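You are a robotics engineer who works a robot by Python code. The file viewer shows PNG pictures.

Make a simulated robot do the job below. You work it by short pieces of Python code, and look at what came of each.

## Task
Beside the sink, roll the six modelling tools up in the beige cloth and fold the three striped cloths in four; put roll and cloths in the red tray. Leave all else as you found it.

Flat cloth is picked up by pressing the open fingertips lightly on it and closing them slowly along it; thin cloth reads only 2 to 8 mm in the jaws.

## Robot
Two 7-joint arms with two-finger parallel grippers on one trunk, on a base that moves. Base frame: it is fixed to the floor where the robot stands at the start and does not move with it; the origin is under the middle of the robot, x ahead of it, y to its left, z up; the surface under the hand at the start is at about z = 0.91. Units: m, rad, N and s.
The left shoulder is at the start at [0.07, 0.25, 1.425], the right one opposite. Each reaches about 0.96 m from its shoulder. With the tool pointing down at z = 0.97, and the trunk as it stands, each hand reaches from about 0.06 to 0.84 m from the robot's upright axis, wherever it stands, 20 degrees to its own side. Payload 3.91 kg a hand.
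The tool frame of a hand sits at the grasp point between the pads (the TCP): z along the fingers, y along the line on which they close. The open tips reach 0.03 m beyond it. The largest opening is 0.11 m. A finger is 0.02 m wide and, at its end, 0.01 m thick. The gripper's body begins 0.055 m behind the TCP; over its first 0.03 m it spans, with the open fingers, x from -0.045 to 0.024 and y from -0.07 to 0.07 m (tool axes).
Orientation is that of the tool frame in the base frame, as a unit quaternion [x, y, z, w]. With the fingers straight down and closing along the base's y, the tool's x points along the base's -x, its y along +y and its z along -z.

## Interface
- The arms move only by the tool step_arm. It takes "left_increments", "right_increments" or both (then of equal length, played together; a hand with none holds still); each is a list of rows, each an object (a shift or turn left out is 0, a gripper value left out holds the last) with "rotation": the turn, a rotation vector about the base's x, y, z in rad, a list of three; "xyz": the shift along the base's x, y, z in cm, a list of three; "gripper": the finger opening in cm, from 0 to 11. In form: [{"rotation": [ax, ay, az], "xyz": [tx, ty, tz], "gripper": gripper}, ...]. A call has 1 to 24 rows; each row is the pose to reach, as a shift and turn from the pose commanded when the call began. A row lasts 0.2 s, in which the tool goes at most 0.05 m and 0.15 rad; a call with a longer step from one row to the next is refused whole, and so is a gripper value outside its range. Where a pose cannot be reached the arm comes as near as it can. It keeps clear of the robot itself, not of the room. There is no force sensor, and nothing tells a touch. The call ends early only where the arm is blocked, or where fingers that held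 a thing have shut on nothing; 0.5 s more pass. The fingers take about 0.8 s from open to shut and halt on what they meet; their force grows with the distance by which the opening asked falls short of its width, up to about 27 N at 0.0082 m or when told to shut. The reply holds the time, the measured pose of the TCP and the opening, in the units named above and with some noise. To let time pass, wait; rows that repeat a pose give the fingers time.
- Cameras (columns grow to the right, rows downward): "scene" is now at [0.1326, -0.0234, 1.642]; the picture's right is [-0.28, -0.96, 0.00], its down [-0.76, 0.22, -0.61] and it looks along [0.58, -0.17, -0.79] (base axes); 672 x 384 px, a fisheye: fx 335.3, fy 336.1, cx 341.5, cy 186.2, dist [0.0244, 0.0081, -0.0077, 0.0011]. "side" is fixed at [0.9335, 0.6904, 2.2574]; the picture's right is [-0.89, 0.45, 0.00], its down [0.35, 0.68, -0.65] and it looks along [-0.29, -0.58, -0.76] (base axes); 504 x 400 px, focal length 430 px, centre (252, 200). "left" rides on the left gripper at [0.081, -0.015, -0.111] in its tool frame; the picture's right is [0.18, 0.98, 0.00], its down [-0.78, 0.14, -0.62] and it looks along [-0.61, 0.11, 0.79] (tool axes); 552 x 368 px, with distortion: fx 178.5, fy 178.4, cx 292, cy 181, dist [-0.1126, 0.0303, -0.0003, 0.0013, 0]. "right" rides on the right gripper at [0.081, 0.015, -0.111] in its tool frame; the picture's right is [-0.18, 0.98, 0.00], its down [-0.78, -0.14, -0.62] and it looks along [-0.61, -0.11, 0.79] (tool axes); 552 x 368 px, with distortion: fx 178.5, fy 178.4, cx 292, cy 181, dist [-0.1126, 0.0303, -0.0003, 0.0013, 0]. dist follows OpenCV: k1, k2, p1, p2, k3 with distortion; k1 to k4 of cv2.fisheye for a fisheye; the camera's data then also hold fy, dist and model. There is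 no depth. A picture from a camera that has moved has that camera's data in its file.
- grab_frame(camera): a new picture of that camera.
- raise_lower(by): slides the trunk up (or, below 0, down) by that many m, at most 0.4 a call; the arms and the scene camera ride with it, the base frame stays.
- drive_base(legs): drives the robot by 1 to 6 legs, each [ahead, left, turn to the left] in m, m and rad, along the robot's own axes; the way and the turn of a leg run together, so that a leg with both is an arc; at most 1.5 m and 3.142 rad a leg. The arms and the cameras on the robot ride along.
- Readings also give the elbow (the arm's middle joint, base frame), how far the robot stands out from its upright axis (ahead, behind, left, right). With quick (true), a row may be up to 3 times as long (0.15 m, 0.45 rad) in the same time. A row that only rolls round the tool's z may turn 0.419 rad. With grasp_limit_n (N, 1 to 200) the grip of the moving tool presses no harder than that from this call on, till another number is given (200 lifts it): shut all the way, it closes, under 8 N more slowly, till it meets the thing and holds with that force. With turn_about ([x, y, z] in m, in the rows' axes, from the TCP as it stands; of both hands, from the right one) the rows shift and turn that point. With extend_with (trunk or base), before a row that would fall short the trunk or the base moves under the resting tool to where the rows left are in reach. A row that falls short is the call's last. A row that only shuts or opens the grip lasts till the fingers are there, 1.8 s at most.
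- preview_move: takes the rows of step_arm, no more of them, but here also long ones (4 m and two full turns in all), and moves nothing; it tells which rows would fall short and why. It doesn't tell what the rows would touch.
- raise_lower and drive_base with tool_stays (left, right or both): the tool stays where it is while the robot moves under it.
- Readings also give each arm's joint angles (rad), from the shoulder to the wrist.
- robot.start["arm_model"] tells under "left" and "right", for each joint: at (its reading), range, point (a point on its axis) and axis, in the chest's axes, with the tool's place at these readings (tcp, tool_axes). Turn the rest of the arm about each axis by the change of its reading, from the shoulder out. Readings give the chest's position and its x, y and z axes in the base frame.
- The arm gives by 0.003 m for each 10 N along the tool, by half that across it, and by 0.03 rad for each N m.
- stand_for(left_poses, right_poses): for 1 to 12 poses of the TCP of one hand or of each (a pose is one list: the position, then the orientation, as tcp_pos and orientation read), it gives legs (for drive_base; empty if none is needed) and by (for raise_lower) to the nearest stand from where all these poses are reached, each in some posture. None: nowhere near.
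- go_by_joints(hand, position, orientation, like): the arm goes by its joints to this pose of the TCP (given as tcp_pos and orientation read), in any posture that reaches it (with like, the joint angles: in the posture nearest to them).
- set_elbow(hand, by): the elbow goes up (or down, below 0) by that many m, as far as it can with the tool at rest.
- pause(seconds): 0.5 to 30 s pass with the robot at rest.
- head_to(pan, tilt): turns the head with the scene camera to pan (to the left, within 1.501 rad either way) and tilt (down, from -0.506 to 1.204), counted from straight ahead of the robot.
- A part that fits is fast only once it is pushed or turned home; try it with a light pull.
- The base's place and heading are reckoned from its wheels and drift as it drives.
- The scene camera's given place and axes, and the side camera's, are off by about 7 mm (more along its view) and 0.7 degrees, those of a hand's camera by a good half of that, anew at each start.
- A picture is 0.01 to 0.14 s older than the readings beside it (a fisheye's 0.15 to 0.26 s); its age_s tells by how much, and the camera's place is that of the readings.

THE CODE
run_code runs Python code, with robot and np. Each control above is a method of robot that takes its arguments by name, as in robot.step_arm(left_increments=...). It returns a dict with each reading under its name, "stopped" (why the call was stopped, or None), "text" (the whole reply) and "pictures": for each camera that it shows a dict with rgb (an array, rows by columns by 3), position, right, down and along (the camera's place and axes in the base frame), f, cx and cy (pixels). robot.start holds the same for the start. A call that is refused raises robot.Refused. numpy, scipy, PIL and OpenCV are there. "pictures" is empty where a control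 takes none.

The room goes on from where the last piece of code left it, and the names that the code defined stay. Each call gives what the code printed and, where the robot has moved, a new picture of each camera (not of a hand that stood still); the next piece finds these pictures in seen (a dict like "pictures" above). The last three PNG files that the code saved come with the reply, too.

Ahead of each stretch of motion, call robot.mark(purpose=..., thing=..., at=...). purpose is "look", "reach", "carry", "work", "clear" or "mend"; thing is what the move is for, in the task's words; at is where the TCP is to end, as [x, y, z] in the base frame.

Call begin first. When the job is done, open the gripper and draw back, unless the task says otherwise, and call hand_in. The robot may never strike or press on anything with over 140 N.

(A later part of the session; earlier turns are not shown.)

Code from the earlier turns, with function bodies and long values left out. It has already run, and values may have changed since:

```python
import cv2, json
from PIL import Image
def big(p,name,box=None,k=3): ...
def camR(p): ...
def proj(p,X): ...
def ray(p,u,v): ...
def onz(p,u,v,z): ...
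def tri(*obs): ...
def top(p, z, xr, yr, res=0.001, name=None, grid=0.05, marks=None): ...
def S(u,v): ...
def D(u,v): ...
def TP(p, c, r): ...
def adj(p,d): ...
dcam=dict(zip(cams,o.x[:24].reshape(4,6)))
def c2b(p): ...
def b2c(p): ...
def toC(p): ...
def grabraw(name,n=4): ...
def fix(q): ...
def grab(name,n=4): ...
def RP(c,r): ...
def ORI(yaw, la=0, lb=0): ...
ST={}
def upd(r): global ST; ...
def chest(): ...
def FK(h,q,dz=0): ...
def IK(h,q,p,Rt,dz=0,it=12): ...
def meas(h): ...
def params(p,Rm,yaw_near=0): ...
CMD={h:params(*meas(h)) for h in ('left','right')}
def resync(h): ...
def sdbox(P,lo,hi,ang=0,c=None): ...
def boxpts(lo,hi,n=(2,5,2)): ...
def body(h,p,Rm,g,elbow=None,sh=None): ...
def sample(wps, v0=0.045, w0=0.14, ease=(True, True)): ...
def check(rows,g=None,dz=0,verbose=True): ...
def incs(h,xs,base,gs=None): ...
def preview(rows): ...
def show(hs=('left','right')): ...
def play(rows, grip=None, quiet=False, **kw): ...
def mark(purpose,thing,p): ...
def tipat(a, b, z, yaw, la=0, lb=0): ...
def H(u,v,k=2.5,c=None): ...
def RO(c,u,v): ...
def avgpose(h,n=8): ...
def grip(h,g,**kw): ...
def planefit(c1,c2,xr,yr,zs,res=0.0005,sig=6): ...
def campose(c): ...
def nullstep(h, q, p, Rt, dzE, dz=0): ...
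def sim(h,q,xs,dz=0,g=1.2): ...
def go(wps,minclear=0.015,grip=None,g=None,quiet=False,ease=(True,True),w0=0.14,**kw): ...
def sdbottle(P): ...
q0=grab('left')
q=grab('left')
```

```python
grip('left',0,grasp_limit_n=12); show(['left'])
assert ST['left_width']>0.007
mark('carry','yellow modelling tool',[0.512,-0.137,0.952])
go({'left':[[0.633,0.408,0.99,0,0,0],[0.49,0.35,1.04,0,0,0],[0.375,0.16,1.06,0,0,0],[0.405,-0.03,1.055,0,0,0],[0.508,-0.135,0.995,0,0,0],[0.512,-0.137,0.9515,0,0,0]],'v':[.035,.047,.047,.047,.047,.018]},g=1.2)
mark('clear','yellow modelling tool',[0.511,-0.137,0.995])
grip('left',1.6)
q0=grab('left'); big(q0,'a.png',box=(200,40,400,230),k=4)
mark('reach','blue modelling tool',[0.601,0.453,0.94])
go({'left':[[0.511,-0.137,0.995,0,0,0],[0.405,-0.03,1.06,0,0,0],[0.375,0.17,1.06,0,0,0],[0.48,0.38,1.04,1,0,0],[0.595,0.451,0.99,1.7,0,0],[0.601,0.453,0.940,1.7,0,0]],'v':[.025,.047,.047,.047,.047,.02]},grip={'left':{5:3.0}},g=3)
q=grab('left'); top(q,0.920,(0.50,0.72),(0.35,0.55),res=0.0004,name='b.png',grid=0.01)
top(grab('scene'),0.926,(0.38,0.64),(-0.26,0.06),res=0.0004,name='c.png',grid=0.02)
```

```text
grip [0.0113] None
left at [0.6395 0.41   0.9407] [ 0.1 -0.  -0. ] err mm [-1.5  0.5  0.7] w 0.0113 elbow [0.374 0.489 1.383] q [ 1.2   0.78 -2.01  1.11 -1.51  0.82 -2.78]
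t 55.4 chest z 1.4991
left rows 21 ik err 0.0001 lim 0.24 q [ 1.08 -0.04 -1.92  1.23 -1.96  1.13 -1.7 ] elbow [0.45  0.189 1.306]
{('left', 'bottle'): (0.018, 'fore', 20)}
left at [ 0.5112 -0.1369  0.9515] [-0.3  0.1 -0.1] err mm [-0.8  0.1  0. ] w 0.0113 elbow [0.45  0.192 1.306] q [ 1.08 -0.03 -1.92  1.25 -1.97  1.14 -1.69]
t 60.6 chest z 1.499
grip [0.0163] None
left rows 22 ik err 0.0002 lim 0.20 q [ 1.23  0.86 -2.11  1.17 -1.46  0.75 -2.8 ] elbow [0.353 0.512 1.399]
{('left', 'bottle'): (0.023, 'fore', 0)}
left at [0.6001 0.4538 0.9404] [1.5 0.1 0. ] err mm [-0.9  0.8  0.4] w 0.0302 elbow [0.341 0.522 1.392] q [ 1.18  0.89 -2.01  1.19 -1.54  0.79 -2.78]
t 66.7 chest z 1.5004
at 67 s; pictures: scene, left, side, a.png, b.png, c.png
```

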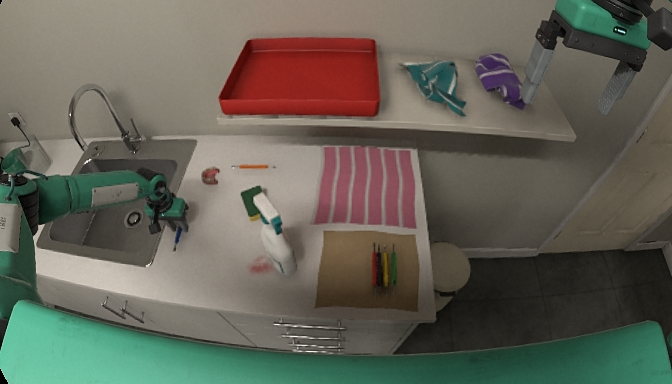

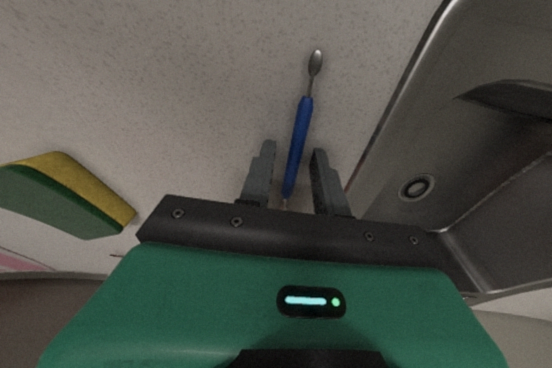

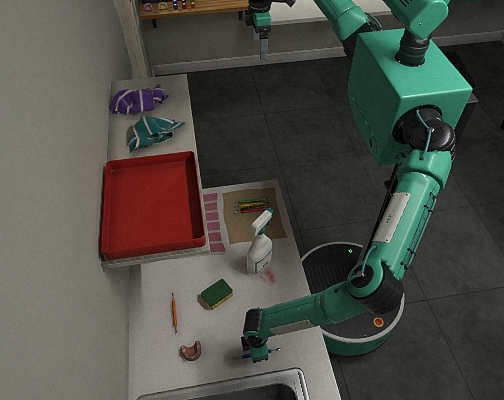

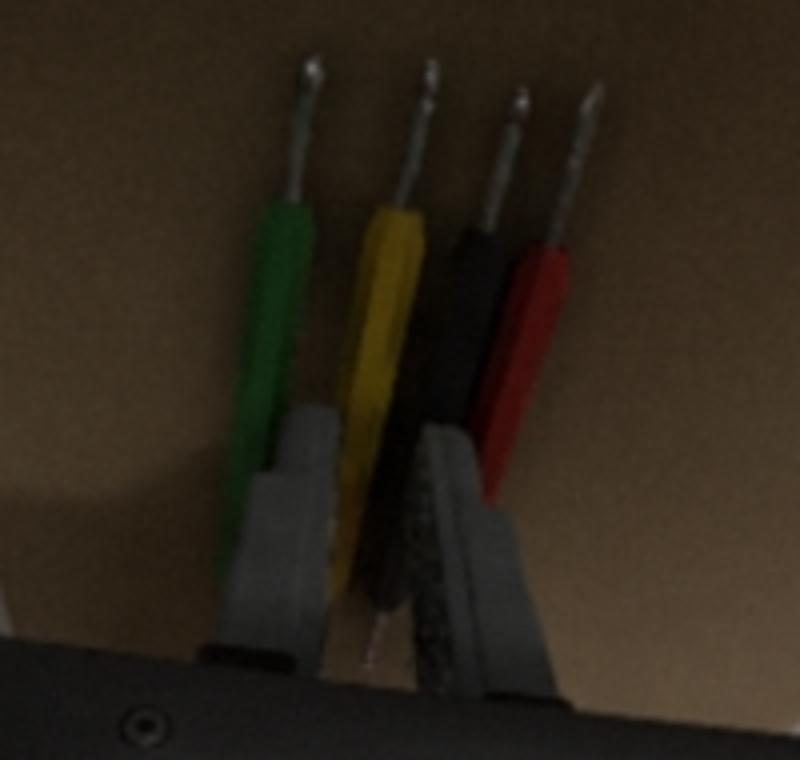

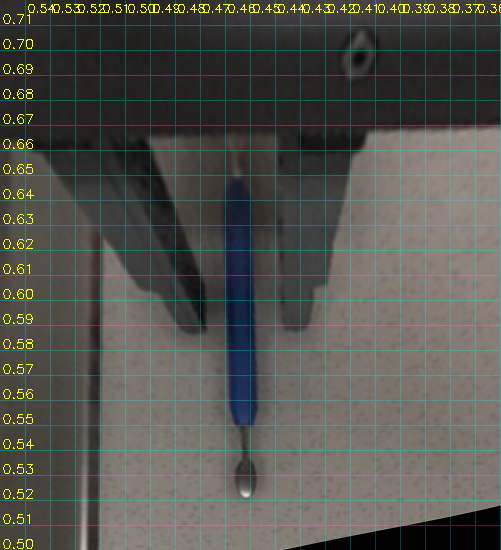

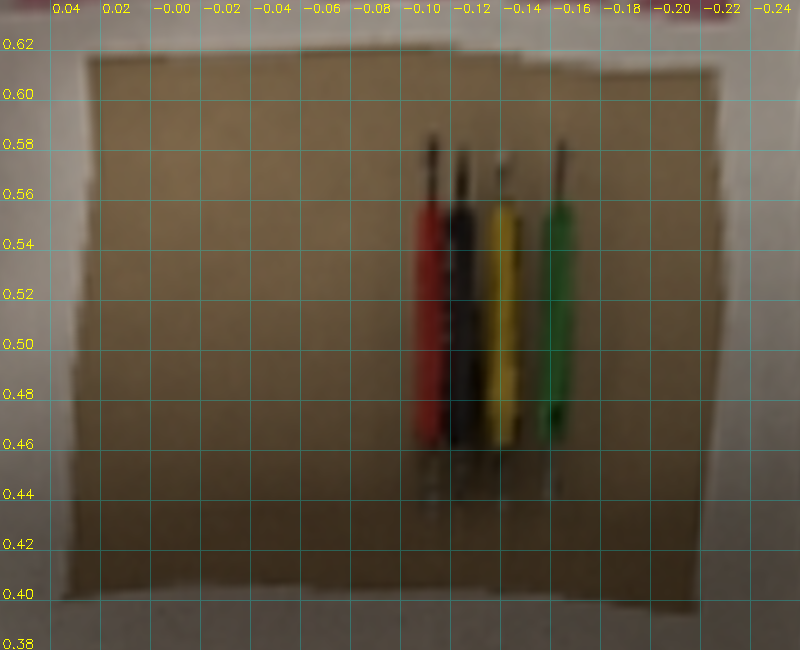

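```python
grip('left',0,grasp_limit_n=12); show(['left'])
assert ST['left_width']>0.007
mark('carry','blue modelling tool',[0.512,-0.153,0.952])
go({'left':[[0.594,0.45,0.99,1.5,0,0],[0.48,0.37,1.04,1,0,0],[0.375,0.16,1.06,0,0,0],[0.405,-0.03,1.055,0,0,0],[0.508,-0.150,0.995,0,0,0],[0.512,-0.153,0.9505,0,0,0]],'v':[.035,.047,.047,.047,.047,.018]},g=1.2)
mark('clear','blue modelling tool',[0.511,-0.153,0.995])
grip('left',1.7)
q0=grab('left'); top(q0,0.922,(0.40,0.62),(-0.24,-0.04),res=0.0003,name='a.png',grid=0.01)
# candidate poses for the orange tool under the shelf's end
base=CMD['left'].copy()
for la,lb in ((0,0),(-20,0),(-30,0),(-20,15),(-30,15),(-35,0)):
  for dz in (0,-0.075,-0.15,-0.2):
    xe=tipat(0.843,0.268,0.912,91,la,lb)
    rows=sample({'left':[[0.511,-0.153,0.995,0,0,0],[0.405,-0.03,1.06,10,0,0],[0.36,0.17,1.06,45,0,0],[0.55,0.36,1.05,80,la/2,lb/2],xe+[-0.03,0.01,0.045,0,0,0],xe]})
    q,el,best,e=sim('left',ST['left_joint angles'],rows['left'][8:],dz,3)
    print(la,lb,dz,q.round(2),el,best['shelf'],e)
```

```text
grip [0.0113] None
left at [0.5996 0.4537 0.9403] [ 1.5 -0.1  0.1] err mm [-1.4  0.7  0.3] w 0.0113 elbow [0.34  0.522 1.392] q [ 1.18  0.89 -2.01  1.19 -1.54  0.79 -2.78]
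t 68.1 chest z 1.5004
left rows 22 ik err 0.0001 lim 0.24 q [ 1.05 -0.07 -1.89  1.18 -1.98  1.15 -1.73] elbow [0.442 0.175 1.298]
{('left', 'bottle'): (0.02, 'fore', 21)}
left at [ 0.5109 -0.1531  0.9511] [ 0.2  0.  -0.2] err mm [-1.1 -0.1  0.6] w 0.011 elbow [0.443 0.18  1.298] q [ 1.05 -0.06 -1.88  1.21 -2.    1.16 -1.7 ]
t 73.7 chest z 1.4996
grip [0.017] None
0 0 0 [ 1.11  0.11 -1.74  0.11 -1.41  1.01 -1.55] [0.457 0.243 1.32 ] (np.float64(-0.049), 'fore', 15) 0.0523
0 0 -0.075 [ 1.2   0.11 -1.74  0.1  -1.41  1.14 -1.56] [0.471 0.243 1.277] (np.float64(-0.033), 'fore', 15) 0.0253
0 0 -0.15 [ 1.29  0.11 -1.73  0.1  -1.41  1.27 -1.56] [0.483 0.244 1.237] (np.float64(-0.017), 'fore', 15) 0.0043
0 0 -0.2 [ 1.38  0.24 -1.73  0.39 -1.45  1.32 -1.42] [0.485 0.297 1.222] (np.float64(-0.014), 'fore', 13) 0.0
-20 0 0 [ 1.06  0.14 -1.64  0.18 -1.54  0.7  -1.51] [0.446 0.258 1.303] (np.float64(-0.009), 'fore', 14) 0.0002
-20 0 -0.075 [ 1.2   0.4  -1.76  0.71 -1.7   0.77 -1.12] [0.449 0.356 1.287] (np.float64(-0.006), 'fore', 13) 0.0001
-20 0 -0.15 [ 1.32  0.5  -1.77  0.92 -1.74  0.88 -1.02] [0.448 0.394 1.257] (np.float64(-0.006), 'fore', 13) 0.0
-20 0 -0.2 [ 1.39  0.54 -1.75  1.01 -1.75  0.95 -0.99] [0.445 0.41  1.233] (np.float64(-0.006), 'fore', 13) 0.0
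-30 0 0 [ 1.07  0.33 -1.78  0.58 -1.84  0.48 -1.04] [0.434 0.333 1.311] (np.float64(0.01), 'fore', 14) 0.0
-30 0 -0.075 [ 1.2   0.48 -1.81  0.89 -1.98  0.6  -0.83] [0.436 0.388 1.288] (np.float64(0.013), 'fore', 14) 0.0
-30 0 -0.15 [ 1.31  0.57 -1.79  1.08 -1.99  0.72 -0.78] [0.432 0.421 1.256] (np.float64(0.014), 'fore', 13) 0.0
-30 0 -0.2 [ 1.37  0.62 -1.77  1.17 -1.98  0.8  -0.78] [0.428 0.436 1.23 ] (np.float64(0.014), 'fore', 13) 0.0
-20 15 0 [ 1.04  0.18 -1.51  0.1  -1.16  0.75 -1.91] [0.443 0.272 1.3  ] (np.float64(0.02), 'fore', 16) 0.0088
-20 15 -0.075 [ 1.16  0.43 -1.65  0.62 -1.31  0.74 -1.52] [0.439 0.369 1.274] (np.float64(0.041), 'fore', 14) 0.0001
-20 15 -0.15 [ 1.28  0.55 -1.69  0.85 -1.39  0.79 -1.34] [0.435 0.412 1.246] (np.float64(0.041), 'fore', 14) 0.0
-20 15 -0.2 [ 1.35  0.6  -1.68  0.95 -1.43  0.85 -1.27] [0.431 0.43  1.222] (np.float64(0.041), 'fore', 14) 0.0
-30 15 0 [ 0.99  0.35 -1.53  0.45 -1.25  0.49 -1.75] [0.421 0.338 1.293] (np.float64(0.048), 'fore', 14) 0.0
-30 15 -0.075 [ 1.14  0.53 -1.69  0.82 -1.46  0.49 -1.36] [0.42  0.405 1.274] (np.float64(0.051), 'fore', 14) 0.0001
-30 15 -0.15 [ 1.26  0.63 -1.73  1.02 -1.56  0.57 -1.17] [0.417 0.44  1.246] (np.float64(0.051), 'fore', 14) 0.0
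-30 15 -0.2 [ 1.33  0.68 -1.71  1.12 -1.6   0.64 -1.11] [0.412 0.456 1.221] (np.float64(0.051), 'fore', 14) 0.0
-35 0 0 [ 1.07  0.37 -1.83  0.66 -2.05  0.39 -0.79] [0.429 0.347 1.312] (np.float64(0.025), 'fore', 14) 0.0002
-35 0 -0.075 [ 1.18  0.51 -1.82  0.95 -2.16  0.54 -0.65] [0.429 0.399 1.286] (np.float64(0.028), 'wrist', 13) 0.0
-35 0 -0.15 [ 1.29  0.6  -1.8   1.14 -2.15  0.66 -0.64] [0.425 0.431 1.253] (np.float64(0.028), 'wrist', 13) 0.0
-35 0 -0.2 [ 1.36  0.65 -1.77  1.23 -2.12  0.74 -0.66] [0.421 0.446 1.227] (np.float64(0.028), 'wrist', 13) 0.0
at 74 s; pictures: scene, left, side, a.png
```

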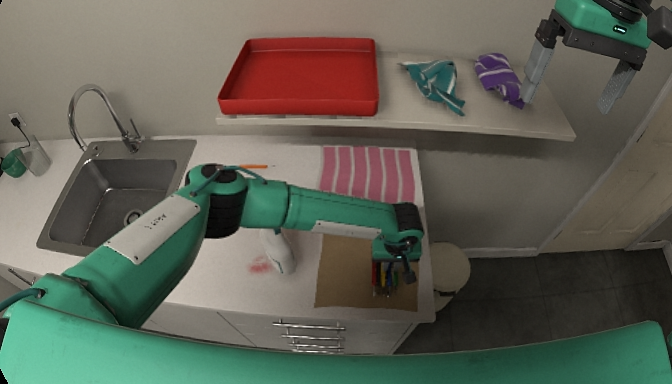

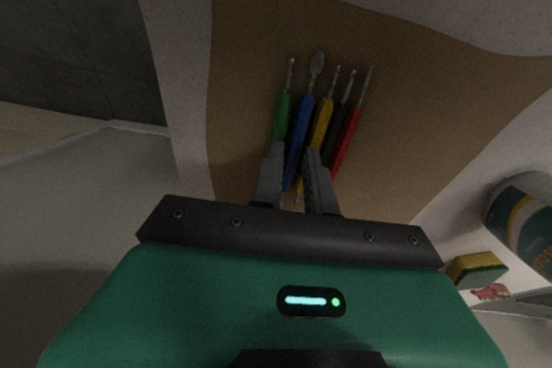

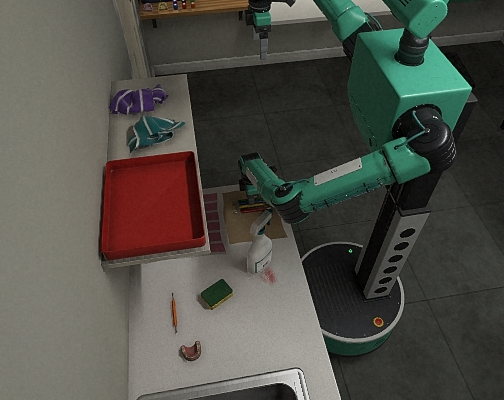

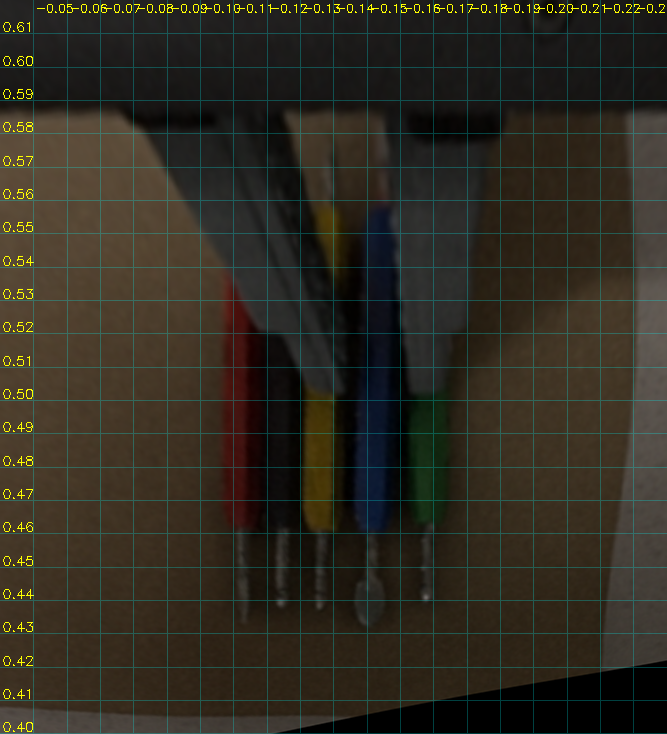

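```python
for la,lb in ((-8,12),(-8,18),(-8,25),(-12,20)):
  for dz in (-0.12,-0.16,-0.2,-0.26):
    xe=tipat(0.843,0.272,0.915,91,la,lb)
    rows=sample({'left':[[0.511,-0.153,0.995,0,0,0],[0.405,-0.03,1.06,10,0,0],[0.36,0.17,1.06,45,0,0],[0.55,0.40,1.05,80,la/2,lb/2],xe+[-0.03,0.015,0.045,0,0,0],xe]})
    q,el,best,e=sim('left',ST['left_joint angles'],rows['left'][8:],dz,3)
    xp=tipat(0.506,-0.181,0.926,180,-lb,la)
    base=CMD['left'].copy(); CMD['left']=xe
    rows2=sample({'left':[xe+[-0.03,0.015,0.045,0,0,0],[0.55,0.40,1.05,100,la,lb],[0.35,0.17,1.06,140,-lb*.7,0],[0.39,-0.03,1.06,170,-lb,la],xp+[0,0,.04,0,0,0],xp]}); CMD['left']=base
    q2,el2,best2,e2=sim('left',q,rows2['left'],dz,1.2)
    print(la,lb,dz,'q4',q[3].round(2),best['shelf'],e,'| place',q2.round(2),el2,best2['bottle'],e2)
```

```text
-8 12 -0.12 q4 0.4 (np.float64(0.021), 'fore', 17) 0.0 | place [ 1.11 -0.12 -1.72  1.42 -2.21  1.57  1.62] [0.453 0.153 1.204] (np.float64(-0.021), 'upper', 26) 0.0
-8 12 -0.16 q4 0.57 (np.float64(0.031), 'wrist', 15) 0.0001 | place [ 1.23 -0.12 -1.75  1.48 -2.1   1.57  1.67] [0.471 0.153 1.204] (np.float64(-0.032), 'upper', 26) 0.0
-8 12 -0.2 q4 0.68 (np.float64(0.031), 'wrist', 15) 0.0 | place [ 1.34 -0.12 -1.77  1.53 -1.98  1.56  1.71] [0.484 0.152 1.208] (np.float64(-0.036), 'upper', 26) 0.0
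-8 12 -0.26 q4 0.77 (np.float64(0.031), 'wrist', 15) 0.0 | place [ 1.51 -0.13 -1.77  1.58 -1.82  1.55  1.74] [0.494 0.15  1.212] (np.float64(-0.036), 'upper', 26) 0.0
-8 18 -0.12 q4 0.29 (np.float64(0.033), 'fore', 17) 0.0001 | place [ 1.04 -0.11 -1.69  1.46 -2.39  1.63  1.63] [0.441 0.157 1.18 ] (np.float64(-0.019), 'upper', 24) 0.0
-8 18 -0.16 q4 0.51 (np.float64(0.043), 'cam', 13) 0.0001 | place [ 1.17 -0.11 -1.72  1.53 -2.27  1.64  1.69] [0.462 0.156 1.182] (np.float64(-0.034), 'upper', 24) 0.0
-8 18 -0.2 q4 0.63 (np.float64(0.043), 'cam', 13) 0.0 | place [ 1.29 -0.12 -1.75  1.58 -2.14  1.63  1.75] [0.479 0.153 1.189] (np.float64(-0.046), 'fore', 25) 0.0
-8 18 -0.26 q4 0.74 (np.float64(0.043), 'cam', 13) 0.0 | place [ 1.47 -0.13 -1.76  1.63 -1.96  1.6   1.79] [0.492 0.15  1.199] (np.float64(-0.047), 'upper', 25) 0.0
-8 25 -0.12 q4 0.1 (np.float64(0.04), 'fore', 17) 0.0042 | place [ 0.94 -0.1  -1.63  1.5  -2.63  1.7   1.61] [0.419 0.159 1.146] (np.float64(-0.007), 'fore', 22) 0.0
-8 25 -0.16 q4 0.39 (np.float64(0.048), 'cam', 13) 0.0 | place [ 1.06 -0.11 -1.67  1.57 -2.49  1.73  1.68] [0.445 0.158 1.147] (np.float64(-0.028), 'upper', 23) 0.0
-8 25 -0.2 q4 0.55 (np.float64(0.048), 'cam', 13) 0.0001 | place [ 1.21 -0.12 -1.72  1.62 -2.33  1.72  1.76] [0.469 0.154 1.16 ] (np.float64(-0.043), 'upper', 24) 0.0
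-8 25 -0.26 q4 0.68 (np.float64(0.048), 'cam', 13) 0.0 | place [ 1.42 -0.13 -1.75  1.68 -2.12  1.68  1.84] [0.489 0.148 1.179] (np.float64(-0.057), 'upper', 25) 0.0
-12 20 -0.12 q4 0.49 (np.float64(0.045), 'cam', 13) 0.0002 | place [ 1.   -0.15 -1.66  1.43 -2.47  1.72  1.6 ] [0.43  0.143 1.166] (np.float64(-0.021), 'upper', 23) 0.0
-12 20 -0.16 q4 0.63 (np.float64(0.045), 'cam', 13) 0.0001 | place [ 1.13 -0.15 -1.71  1.49 -2.32  1.72  1.67] [0.455 0.142 1.171] (np.float64(-0.04), 'upper', 24) 0.0
-12 20 -0.2 q4 0.73 (np.float64(0.045), 'cam', 13) 0.0 | place [ 1.27 -0.16 -1.74  1.54 -2.17  1.71  1.74] [0.474 0.138 1.181] (np.float64(-0.053), 'upper', 25) 0.0
-12 20 -0.26 q4 0.83 (np.float64(0.045), 'cam', 13) 0.0 | place [ 1.46 -0.17 -1.77  1.6  -1.98  1.68  1.79] [0.489 0.134 1.195] (np.float64(-0.055), 'upper', 25) 0.0
at 74 s; pictures: none, as the robot has not moved
```

```python
mark('reach','orange modelling tool',[0.843,0.272,0.943])
go({'left':[[0.511,-0.153,1.0,0,0,0],[0.47,-0.07,1.21,15,0,0],[0.48,0.13,1.275,45,0,0],[0.60,0.39,1.22,88,-4,8]],'v':[.03,.047,.047,.047]},grip={'left':{5:3.0}},g=3)
r=robot.raise_lower(by=-0.17); upd(r); print(r['stopped']); resync('left'); resync('right'); show()
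xe=tipat(0.843,0.270,0.9135,91,-7,13)
rows=sample({'left':[[0.76,0.31,1.01,91,-7,13],xe+[-0.003,0.005,0.03,0,0,0]],'v':[.045,.03]})
res=check(rows,g=3); preview(rows)
```

```text
left rows 19 ik err 0.0002 lim 0.33 q [ 1.33  1.19 -1.51  1.72 -1.59  1.3  -1.1 ] elbow [0.261 0.583 1.463]
{('left', 'bottle'): (0.026, 'fore', 0)}
left at [0.5986 0.39   1.2206] [87.9 -3.7  7.9] err mm [-1.4  0.   0.6] w 0.03 elbow [0.258 0.587 1.463] q [ 1.34  1.2  -1.51  1.74 -1.59  1.31 -1.08]
t 79.2 chest z 1.4992
None
left at [0.5983 0.3899 1.0514] [87.9 -3.7  7.9] err mm [0. 0. 0.] w 0.03 elbow [0.258 0.586 1.296] q [ 1.35  1.2  -1.52  1.74 -1.59  1.3  -1.08]
right at [ 0.456  -0.2954  1.3772] [ 0.7 -0.1 -0.2] err mm [0. 0. 0.] w 0.1099 elbow [ 0.26  -0.607  1.5  ] q [ 2.42  1.   -1.88  2.09 -0.98  1.72 -2.09]
t 81.9 chest z 1.3302
left rows 9 ik err 0.0000 lim 0.61 q [ 1.3   0.44 -1.48  0.65 -1.49  1.21 -1.41] elbow [0.455 0.377 1.234]
{('left', 'shelf'): (0.032, 'fore', 6), ('left', 'sponge'): (0.037, 'tip', 4)}
every row is in reach
at 82 s; pictures: scene, right, left, side
```

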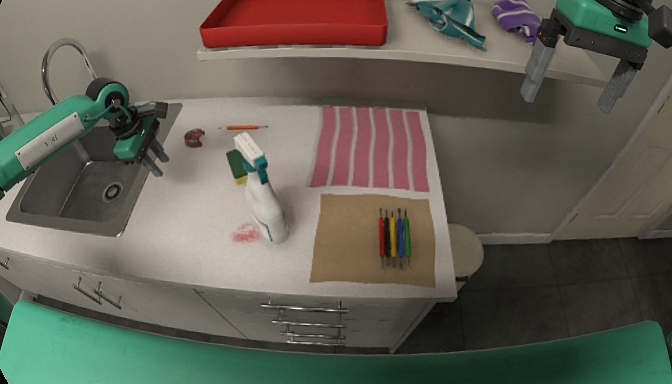

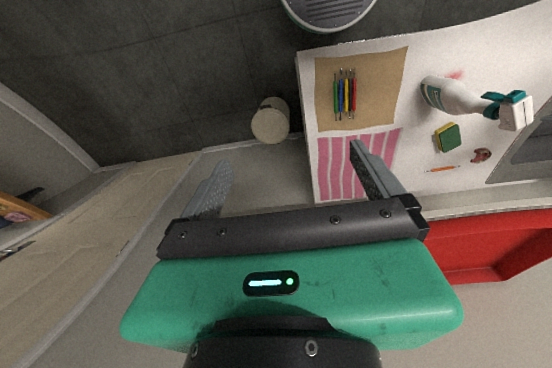

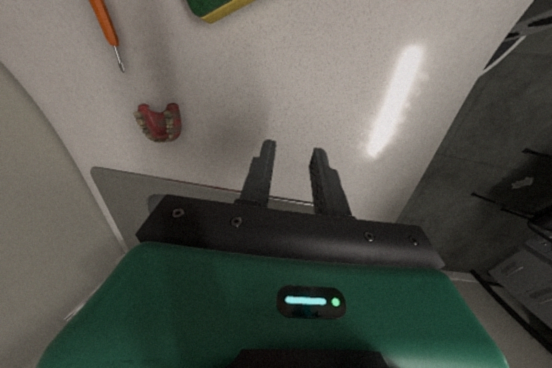

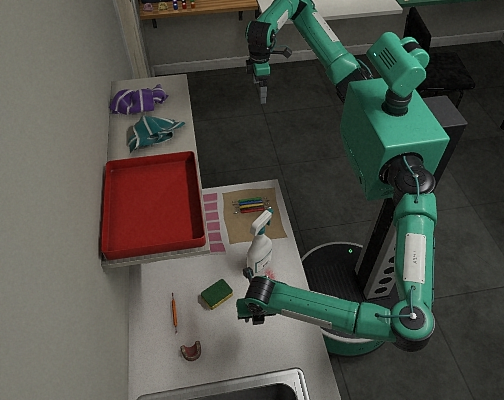

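```python
play(rows)
q=grab('left'); top(q,0.920,(0.76,0.92),(0.17,0.38),res=0.0003,name='a.png',grid=0.01)
```

```text
left at [0.8368 0.282  0.972 ] [90.8 -7.  13.1] err mm [ 0.4  0.3 -0.5] w 0.03 elbow [0.451 0.386 1.232] q [ 1.29  0.47 -1.44  0.7  -1.52  1.21 -1.39]
t 84.8 chest z 1.3302
at 85 s; pictures: scene, left, side, a.png
```

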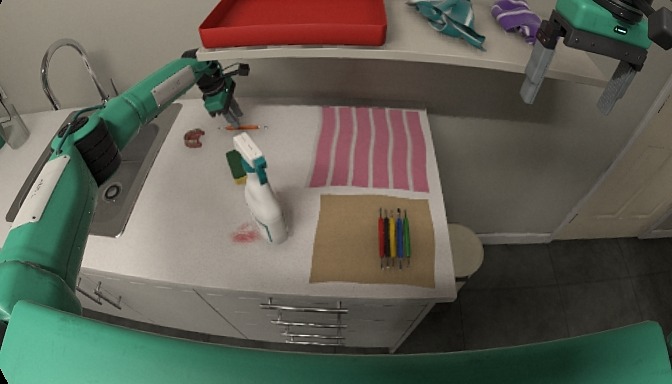

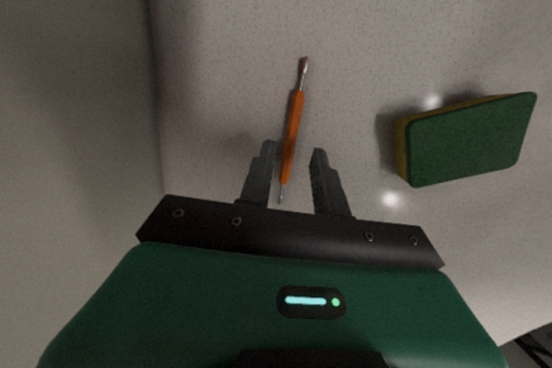

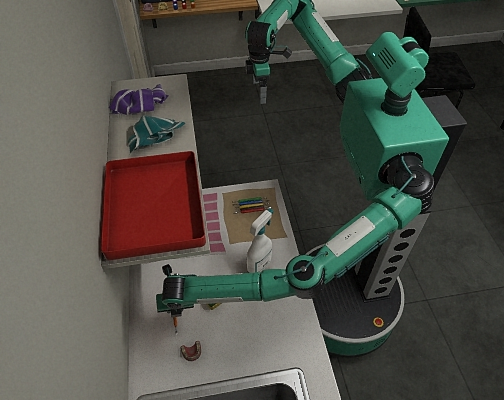

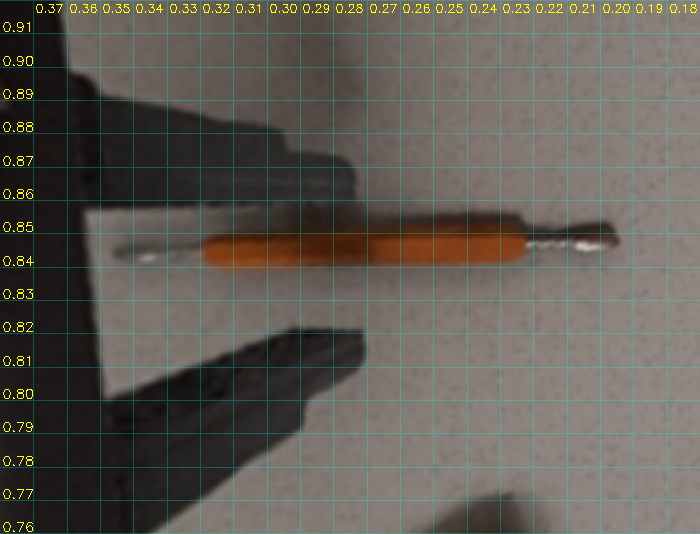

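```python
xe=tipat(0.8455,0.271,0.913,91.3,-5,13)
go({'left':[xe],'v':[.018]},g=3)
grip('left',0,grasp_limit_n=12); show(['left'])
assert ST['left_width']>0.008
mark('carry','orange modelling tool',[0.503,-0.184,0.95])
go({'left':[xe+[-0.008,0.008,0.03,0,0,0],[0.76,0.31,1.005,93,-7,13],[0.60,0.39,1.05,110,-8,12]],'v':[.025,.045,.047]},g=1.2)
r=robot.raise_lower(by=0.17); upd(r); print(r['stopped']); resync('left'); resync('right'); show()
xp=tipat(0.510,-0.1855,0.9155,180,-13,0)
rows=sample({'left':[[0.49,0.14,1.285,140,-10,5],[0.46,-0.09,1.22,170,-13,0],xp+[-0.003,0.003,0.07,0,0,0]],'v':[.047,.047,.047]})
res=check(rows,g=1.2)
```

```text
left rows 3 ik err 0.0000 lim 0.39 q [ 1.27  0.33 -1.43  0.43 -1.49  1.23 -1.52] elbow [0.468 0.334 1.219]
{('left', 'shelf'): (0.034, 'fore', 2)}
left at [0.8436 0.2776 0.9415] [91.3 -5.  12.7] err mm [ 0.7 -0.2 -0.6] w 0.03 elbow [0.464 0.346 1.219] q [ 1.27  0.36 -1.44  0.5  -1.5   1.22 -1.48]
t 86.7 chest z 1.3302
grip [0.011] None
left at [0.8431 0.2774 0.9412] [91.2 -5.  13.1] err mm [ 0.2 -0.3 -0.9] w 0.011 elbow [0.464 0.347 1.219] q [ 1.27  0.37 -1.44  0.5  -1.5   1.22 -1.49]
t 88.4 chest z 1.3302
left rows 9 ik err 0.0001 lim 0.45 q [ 1.28  1.23 -1.46  1.74 -1.57  1.21 -0.74] elbow [0.245 0.592 1.289]
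{('left', 'shelf'): (0.032, 'fore', 0), ('left', 'sponge'): (0.041, 'tip', 3)}
left at [0.6001 0.3907 1.0492] [109.8  -8.   12.1] err mm [ 0.1  0.7 -0.8] w 0.011 elbow [0.242 0.593 1.291] q [ 1.29  1.24 -1.47  1.75 -1.57  1.2  -0.74]
t 91.4 chest z 1.3305
None
left at [0.6006 0.3906 1.2181] [109.8  -8.   12.1] err mm [0. 0. 0.] w 0.011 elbow [0.242 0.593 1.463] q [ 1.3   1.24 -1.49  1.76 -1.57  1.19 -0.74]
right at [ 0.4573 -0.2941  1.5456] [ 0.7  0.  -0.2] err mm [0. 0. 0.] w 0.1099 elbow [ 0.261 -0.606  1.669] q [ 2.42  1.01 -1.87  2.09 -0.98  1.72 -2.09]
t 94.0 chest z 1.5005
left rows 18 ik err 0.0000 lim 0.25 q [ 1.03 -0.07 -1.77  1.39 -2.32  1.35  1.62] elbow [0.439 0.176 1.294]
{('left', 'bottle'): (0.045, 'fore', 17)}
at 94 s; pictures: scene, right, left, side
```

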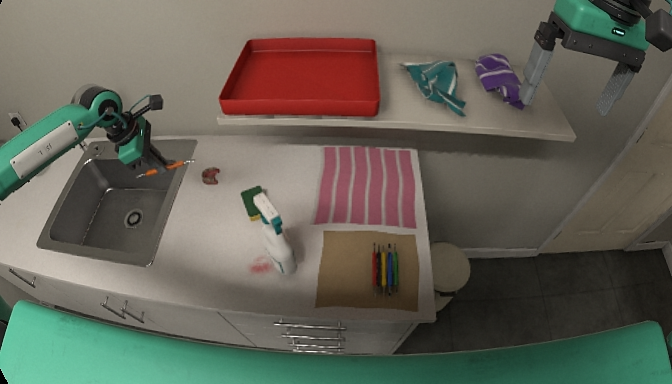

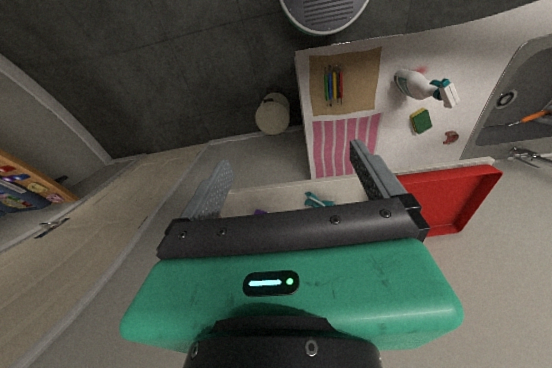

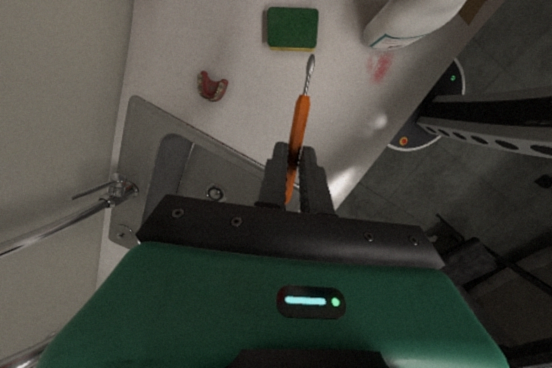

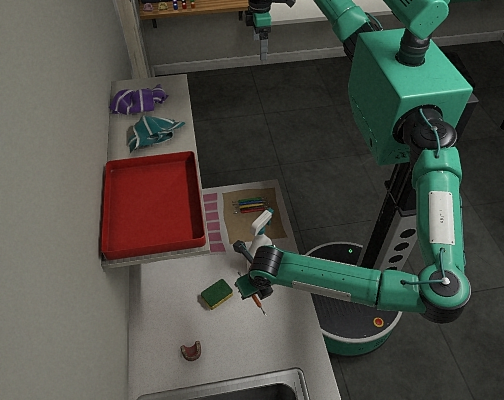

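```python
xp=tipat(0.510,-0.181,0.9225,180,-13,0)
go({'left':[[0.49,0.14,1.285,140,-10,5],[0.46,-0.09,1.22,170,-13,0],xp+[-0.003,0.003,0.05,0,0,0],xp],'v':[.047,.047,.047,.018]},g=1.2)
q=grab('left'); top(q,0.922,(0.40,0.62),(-0.26,-0.06),res=0.0003,name='a.png',grid=0.01)
```

```text
left rows 21 ik err 0.0001 lim 0.25 q [ 0.95 -0.1  -1.82  1.23 -2.37  1.23  1.58] elbow [0.42  0.164 1.267]
{('left', 'bottle'): (0.026, 'fore', 20)}
left at [ 0.5029 -0.1814  0.9526] [180.  -13.   -0.2] err mm [-0.3 -0.4  0.9] w 0.011 elbow [0.421 0.167 1.266] q [ 0.95 -0.09 -1.81  1.26 -2.38  1.25  1.59]
t 99.2 chest z 1.5003
at 99 s; pictures: scene, left, side, a.png
```

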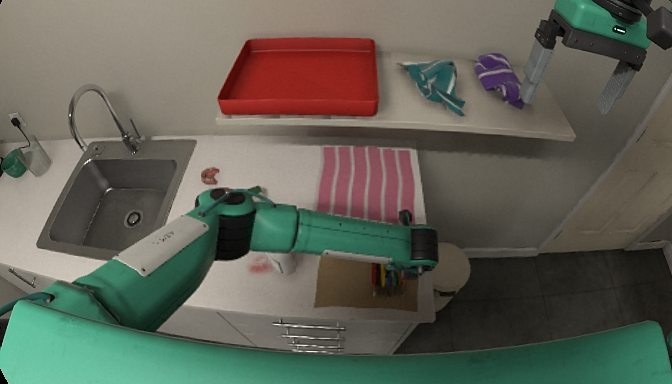

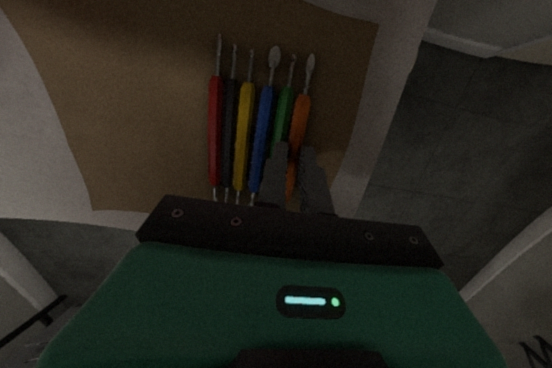

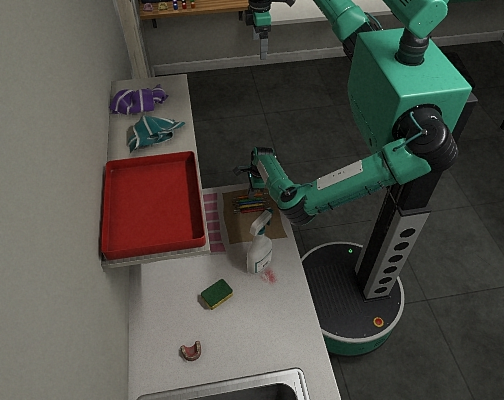

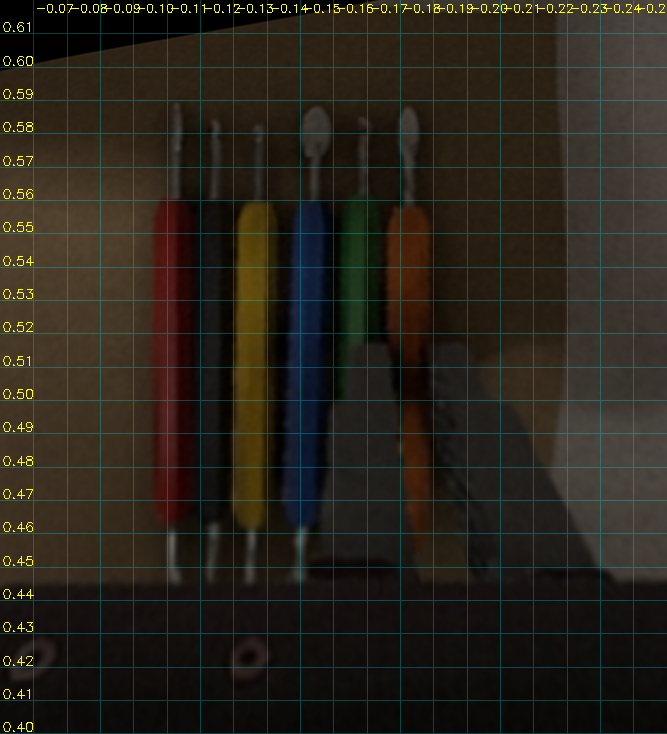

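```python
mark('clear','orange modelling tool',[0.503,-0.181,0.99])
grip('left',1.8)
mark('reach','beige cloth, right edge',[0.58,-0.211,0.939])
rows=sample({'left':[[0.50,-0.181,0.985,180,-12,0],[0.555,-0.205,0.995,180,-4,0],[0.582,-0.211,0.985,180,0,0],[0.583,-0.211,0.975,180,0,0]],
  'right':[[0.44,-0.32,1.40,0,0,0],[0.40,-0.30,1.15,0,-6,0],[0.42,-0.22,1.02,0,-5,0],[0.435,-0.207,0.975,0,-4,0]],'v':[.047,.047,.047,.03]})
res=check(rows,g=3); preview(rows)
```

```text
grip [0.018] None
left rows 15 ik err 0.0002 lim 0.14 q [ 1.   -0.27 -1.65  0.77 -2.03  1.24  1.13] elbow [0.419 0.096 1.292]
right rows 15 ik err 0.0001 lim 0.07 q [ 1.3   0.61 -2.26  1.94 -2.29  0.93 -1.45] elbow [ 0.425 -0.496  1.397]
{('left', 'bottle'): (0.028, 'fore', 0), 'arms': (0.033, 'fore', 'wrist', 14)}
every row is in reach
at 100 s; pictures: scene, left, side
```

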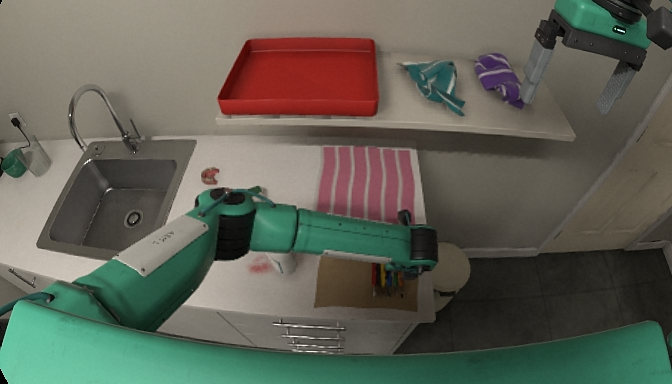

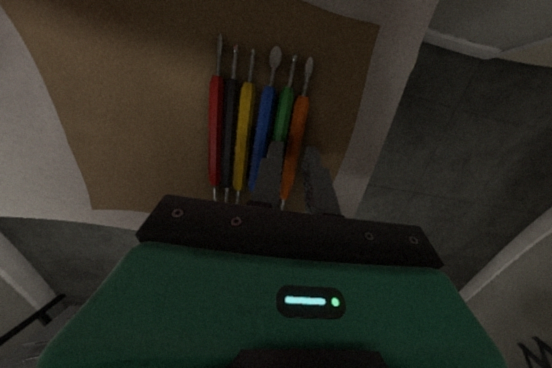

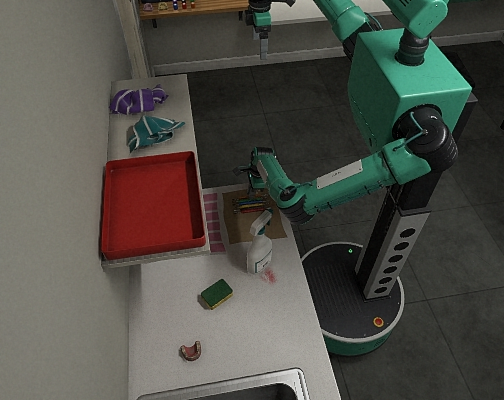

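```python
play(rows,grip={'left':{6:2.8},'right':{2:2.8}})
RAWR1=grabraw('right',6); qr=fix(RAWR1); ql=grab('left',6)
def bright(p,g=1.8):
    q=dict(p); q['rgb']=(255*(np.clip(p['rgb']/255.*g,0,1))**0.8).astype(np.uint8); return q
top(bright(ql),0.917,(0.46,0.66),(-0.28,-0.08),res=0.0003,name='a.png',grid=0.01)
top(bright(qr),0.917,(0.37,0.57),(-0.28,-0.08),res=0.0003,name='b.png',grid=0.01)
p,Rm=meas('right'); w=ST['right_width']/2+.002
P=np.array([[.009,-w,.03],[.009,w,.03]])@Rm.T+p
print(proj(qr,P),proj(RAWR1,P))
big(bright(qr),'c.png',box=(230,110,350,220),k=8)
```

```text
left at [ 0.5836 -0.2117  0.976 ] [180.1   0.2  -0.4] err mm [ 0.6 -0.7  1. ] w 0.0281 elbow [0.421 0.099 1.295] q [ 1.   -0.26 -1.66  0.8  -2.02  1.25  1.16]
right at [ 0.4333 -0.2089  0.9765] [-0.3 -4.1 -0.3] err mm [-1.7 -1.9  1.5] w 0.0283 elbow [ 0.399 -0.517  1.372] q [ 1.2   0.68 -2.12  1.96 -2.32  1.02 -1.52]
t 103.9 chest z 1.4998
[[267.78771928 155.04728926]
 [303.53532335 149.44659897]] [[269.8454565  151.45989291]
 [306.07515434 145.61035732]]
at 104 s; pictures: scene, right, left, side, a.png, b.png, c.png
```

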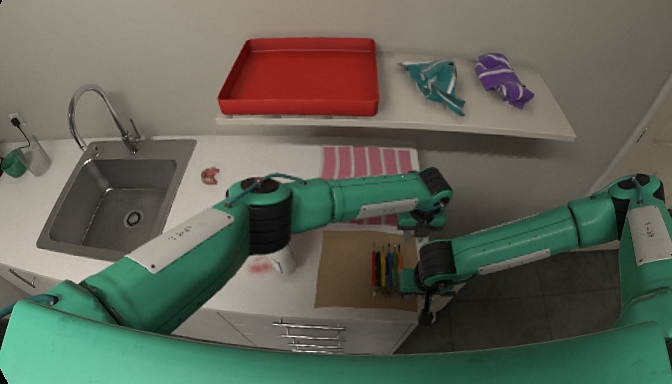

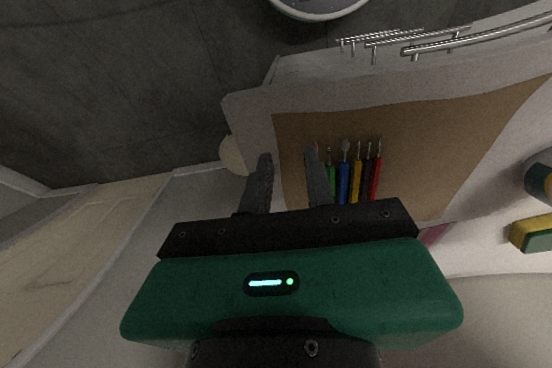

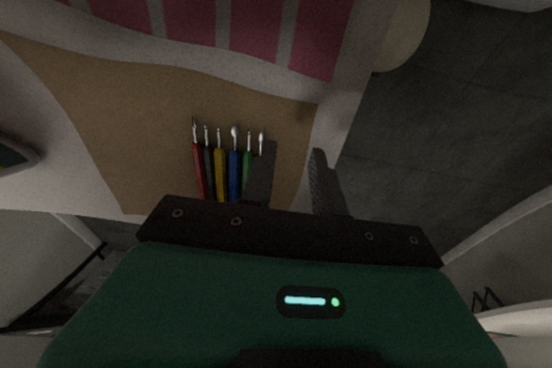

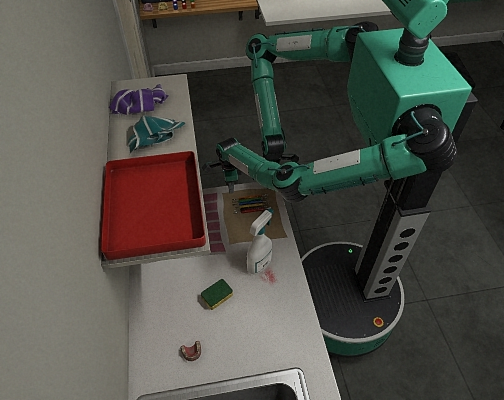

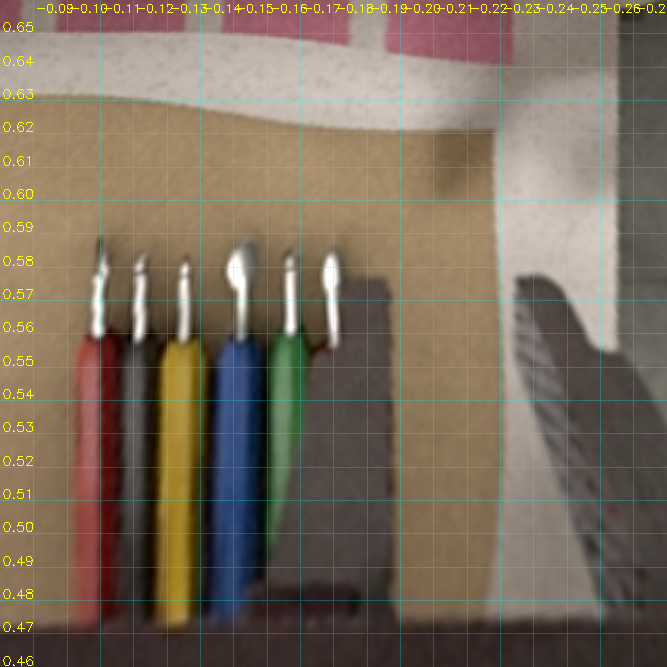

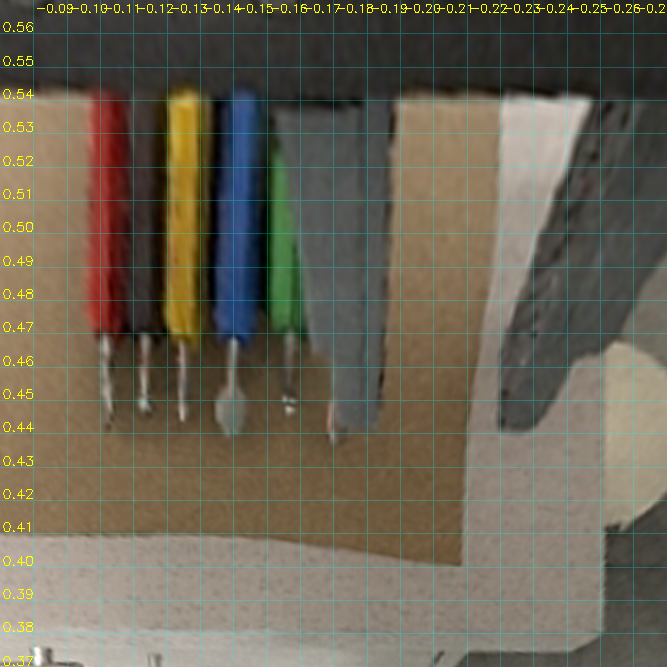

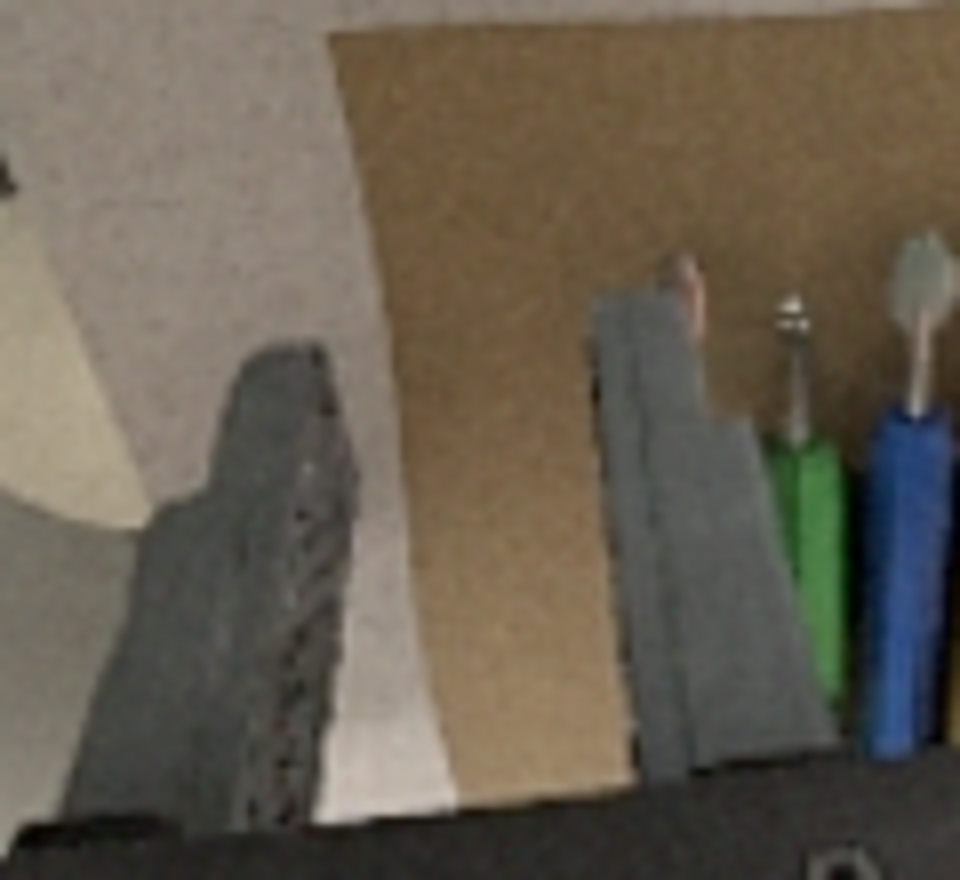

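```python
dcam['right']=dcam['right']*0.45
go({'left':[[0.594,-0.2105,0.956,180,0,0],[0.595,-0.2105,0.938,180,0,0]],'right':[[0.422,-0.2005,0.956,0,0,0],[0.421,-0.1995,0.937,0,0,0]],'v':[.02,.01]},g=2.8)
ql=grab('left');qr=grab('right')
Image.fromarray(np.hstack([cv2.resize(bright(c)['rgb'][80:230,210:370],None,fx=4.5,fy=4.5,interpolation=cv2.INTER_CUBIC) for c in (ql,qr)])).save('a.png')
```

```text
left rows 5 ik err 0.0001 lim 0.05 q [ 0.94 -0.35 -1.64  0.54 -2.03  1.16  1.  ] elbow [0.399 0.063 1.283]
right rows 5 ik err 0.0001 lim 0.43 q [ 1.14  0.61 -2.13  1.85 -2.26  0.97 -1.57] elbow [ 0.405 -0.497  1.348]
{'arms': (0.033, 'fore', 'fore', 4)}
left at [ 0.5951 -0.2115  0.9427] [180.1   0.3  -0.4] err mm [ 0.1 -1.   4.7] w 0.0281 elbow [0.403 0.069 1.287] q [ 0.96 -0.34 -1.66  0.57 -2.01  1.18  1.03]
right at [ 0.4189 -0.2014  0.9416] [-0.2 -0.3 -0.2] err mm [-2.1 -1.9  4.6] w 0.0286 elbow [ 0.402 -0.5    1.35 ] q [ 1.14  0.63 -2.13  1.88 -2.28  0.98 -1.55]
t 105.2 chest z 1.5
at 105 s; pictures: scene, right, left, side, a.png
```

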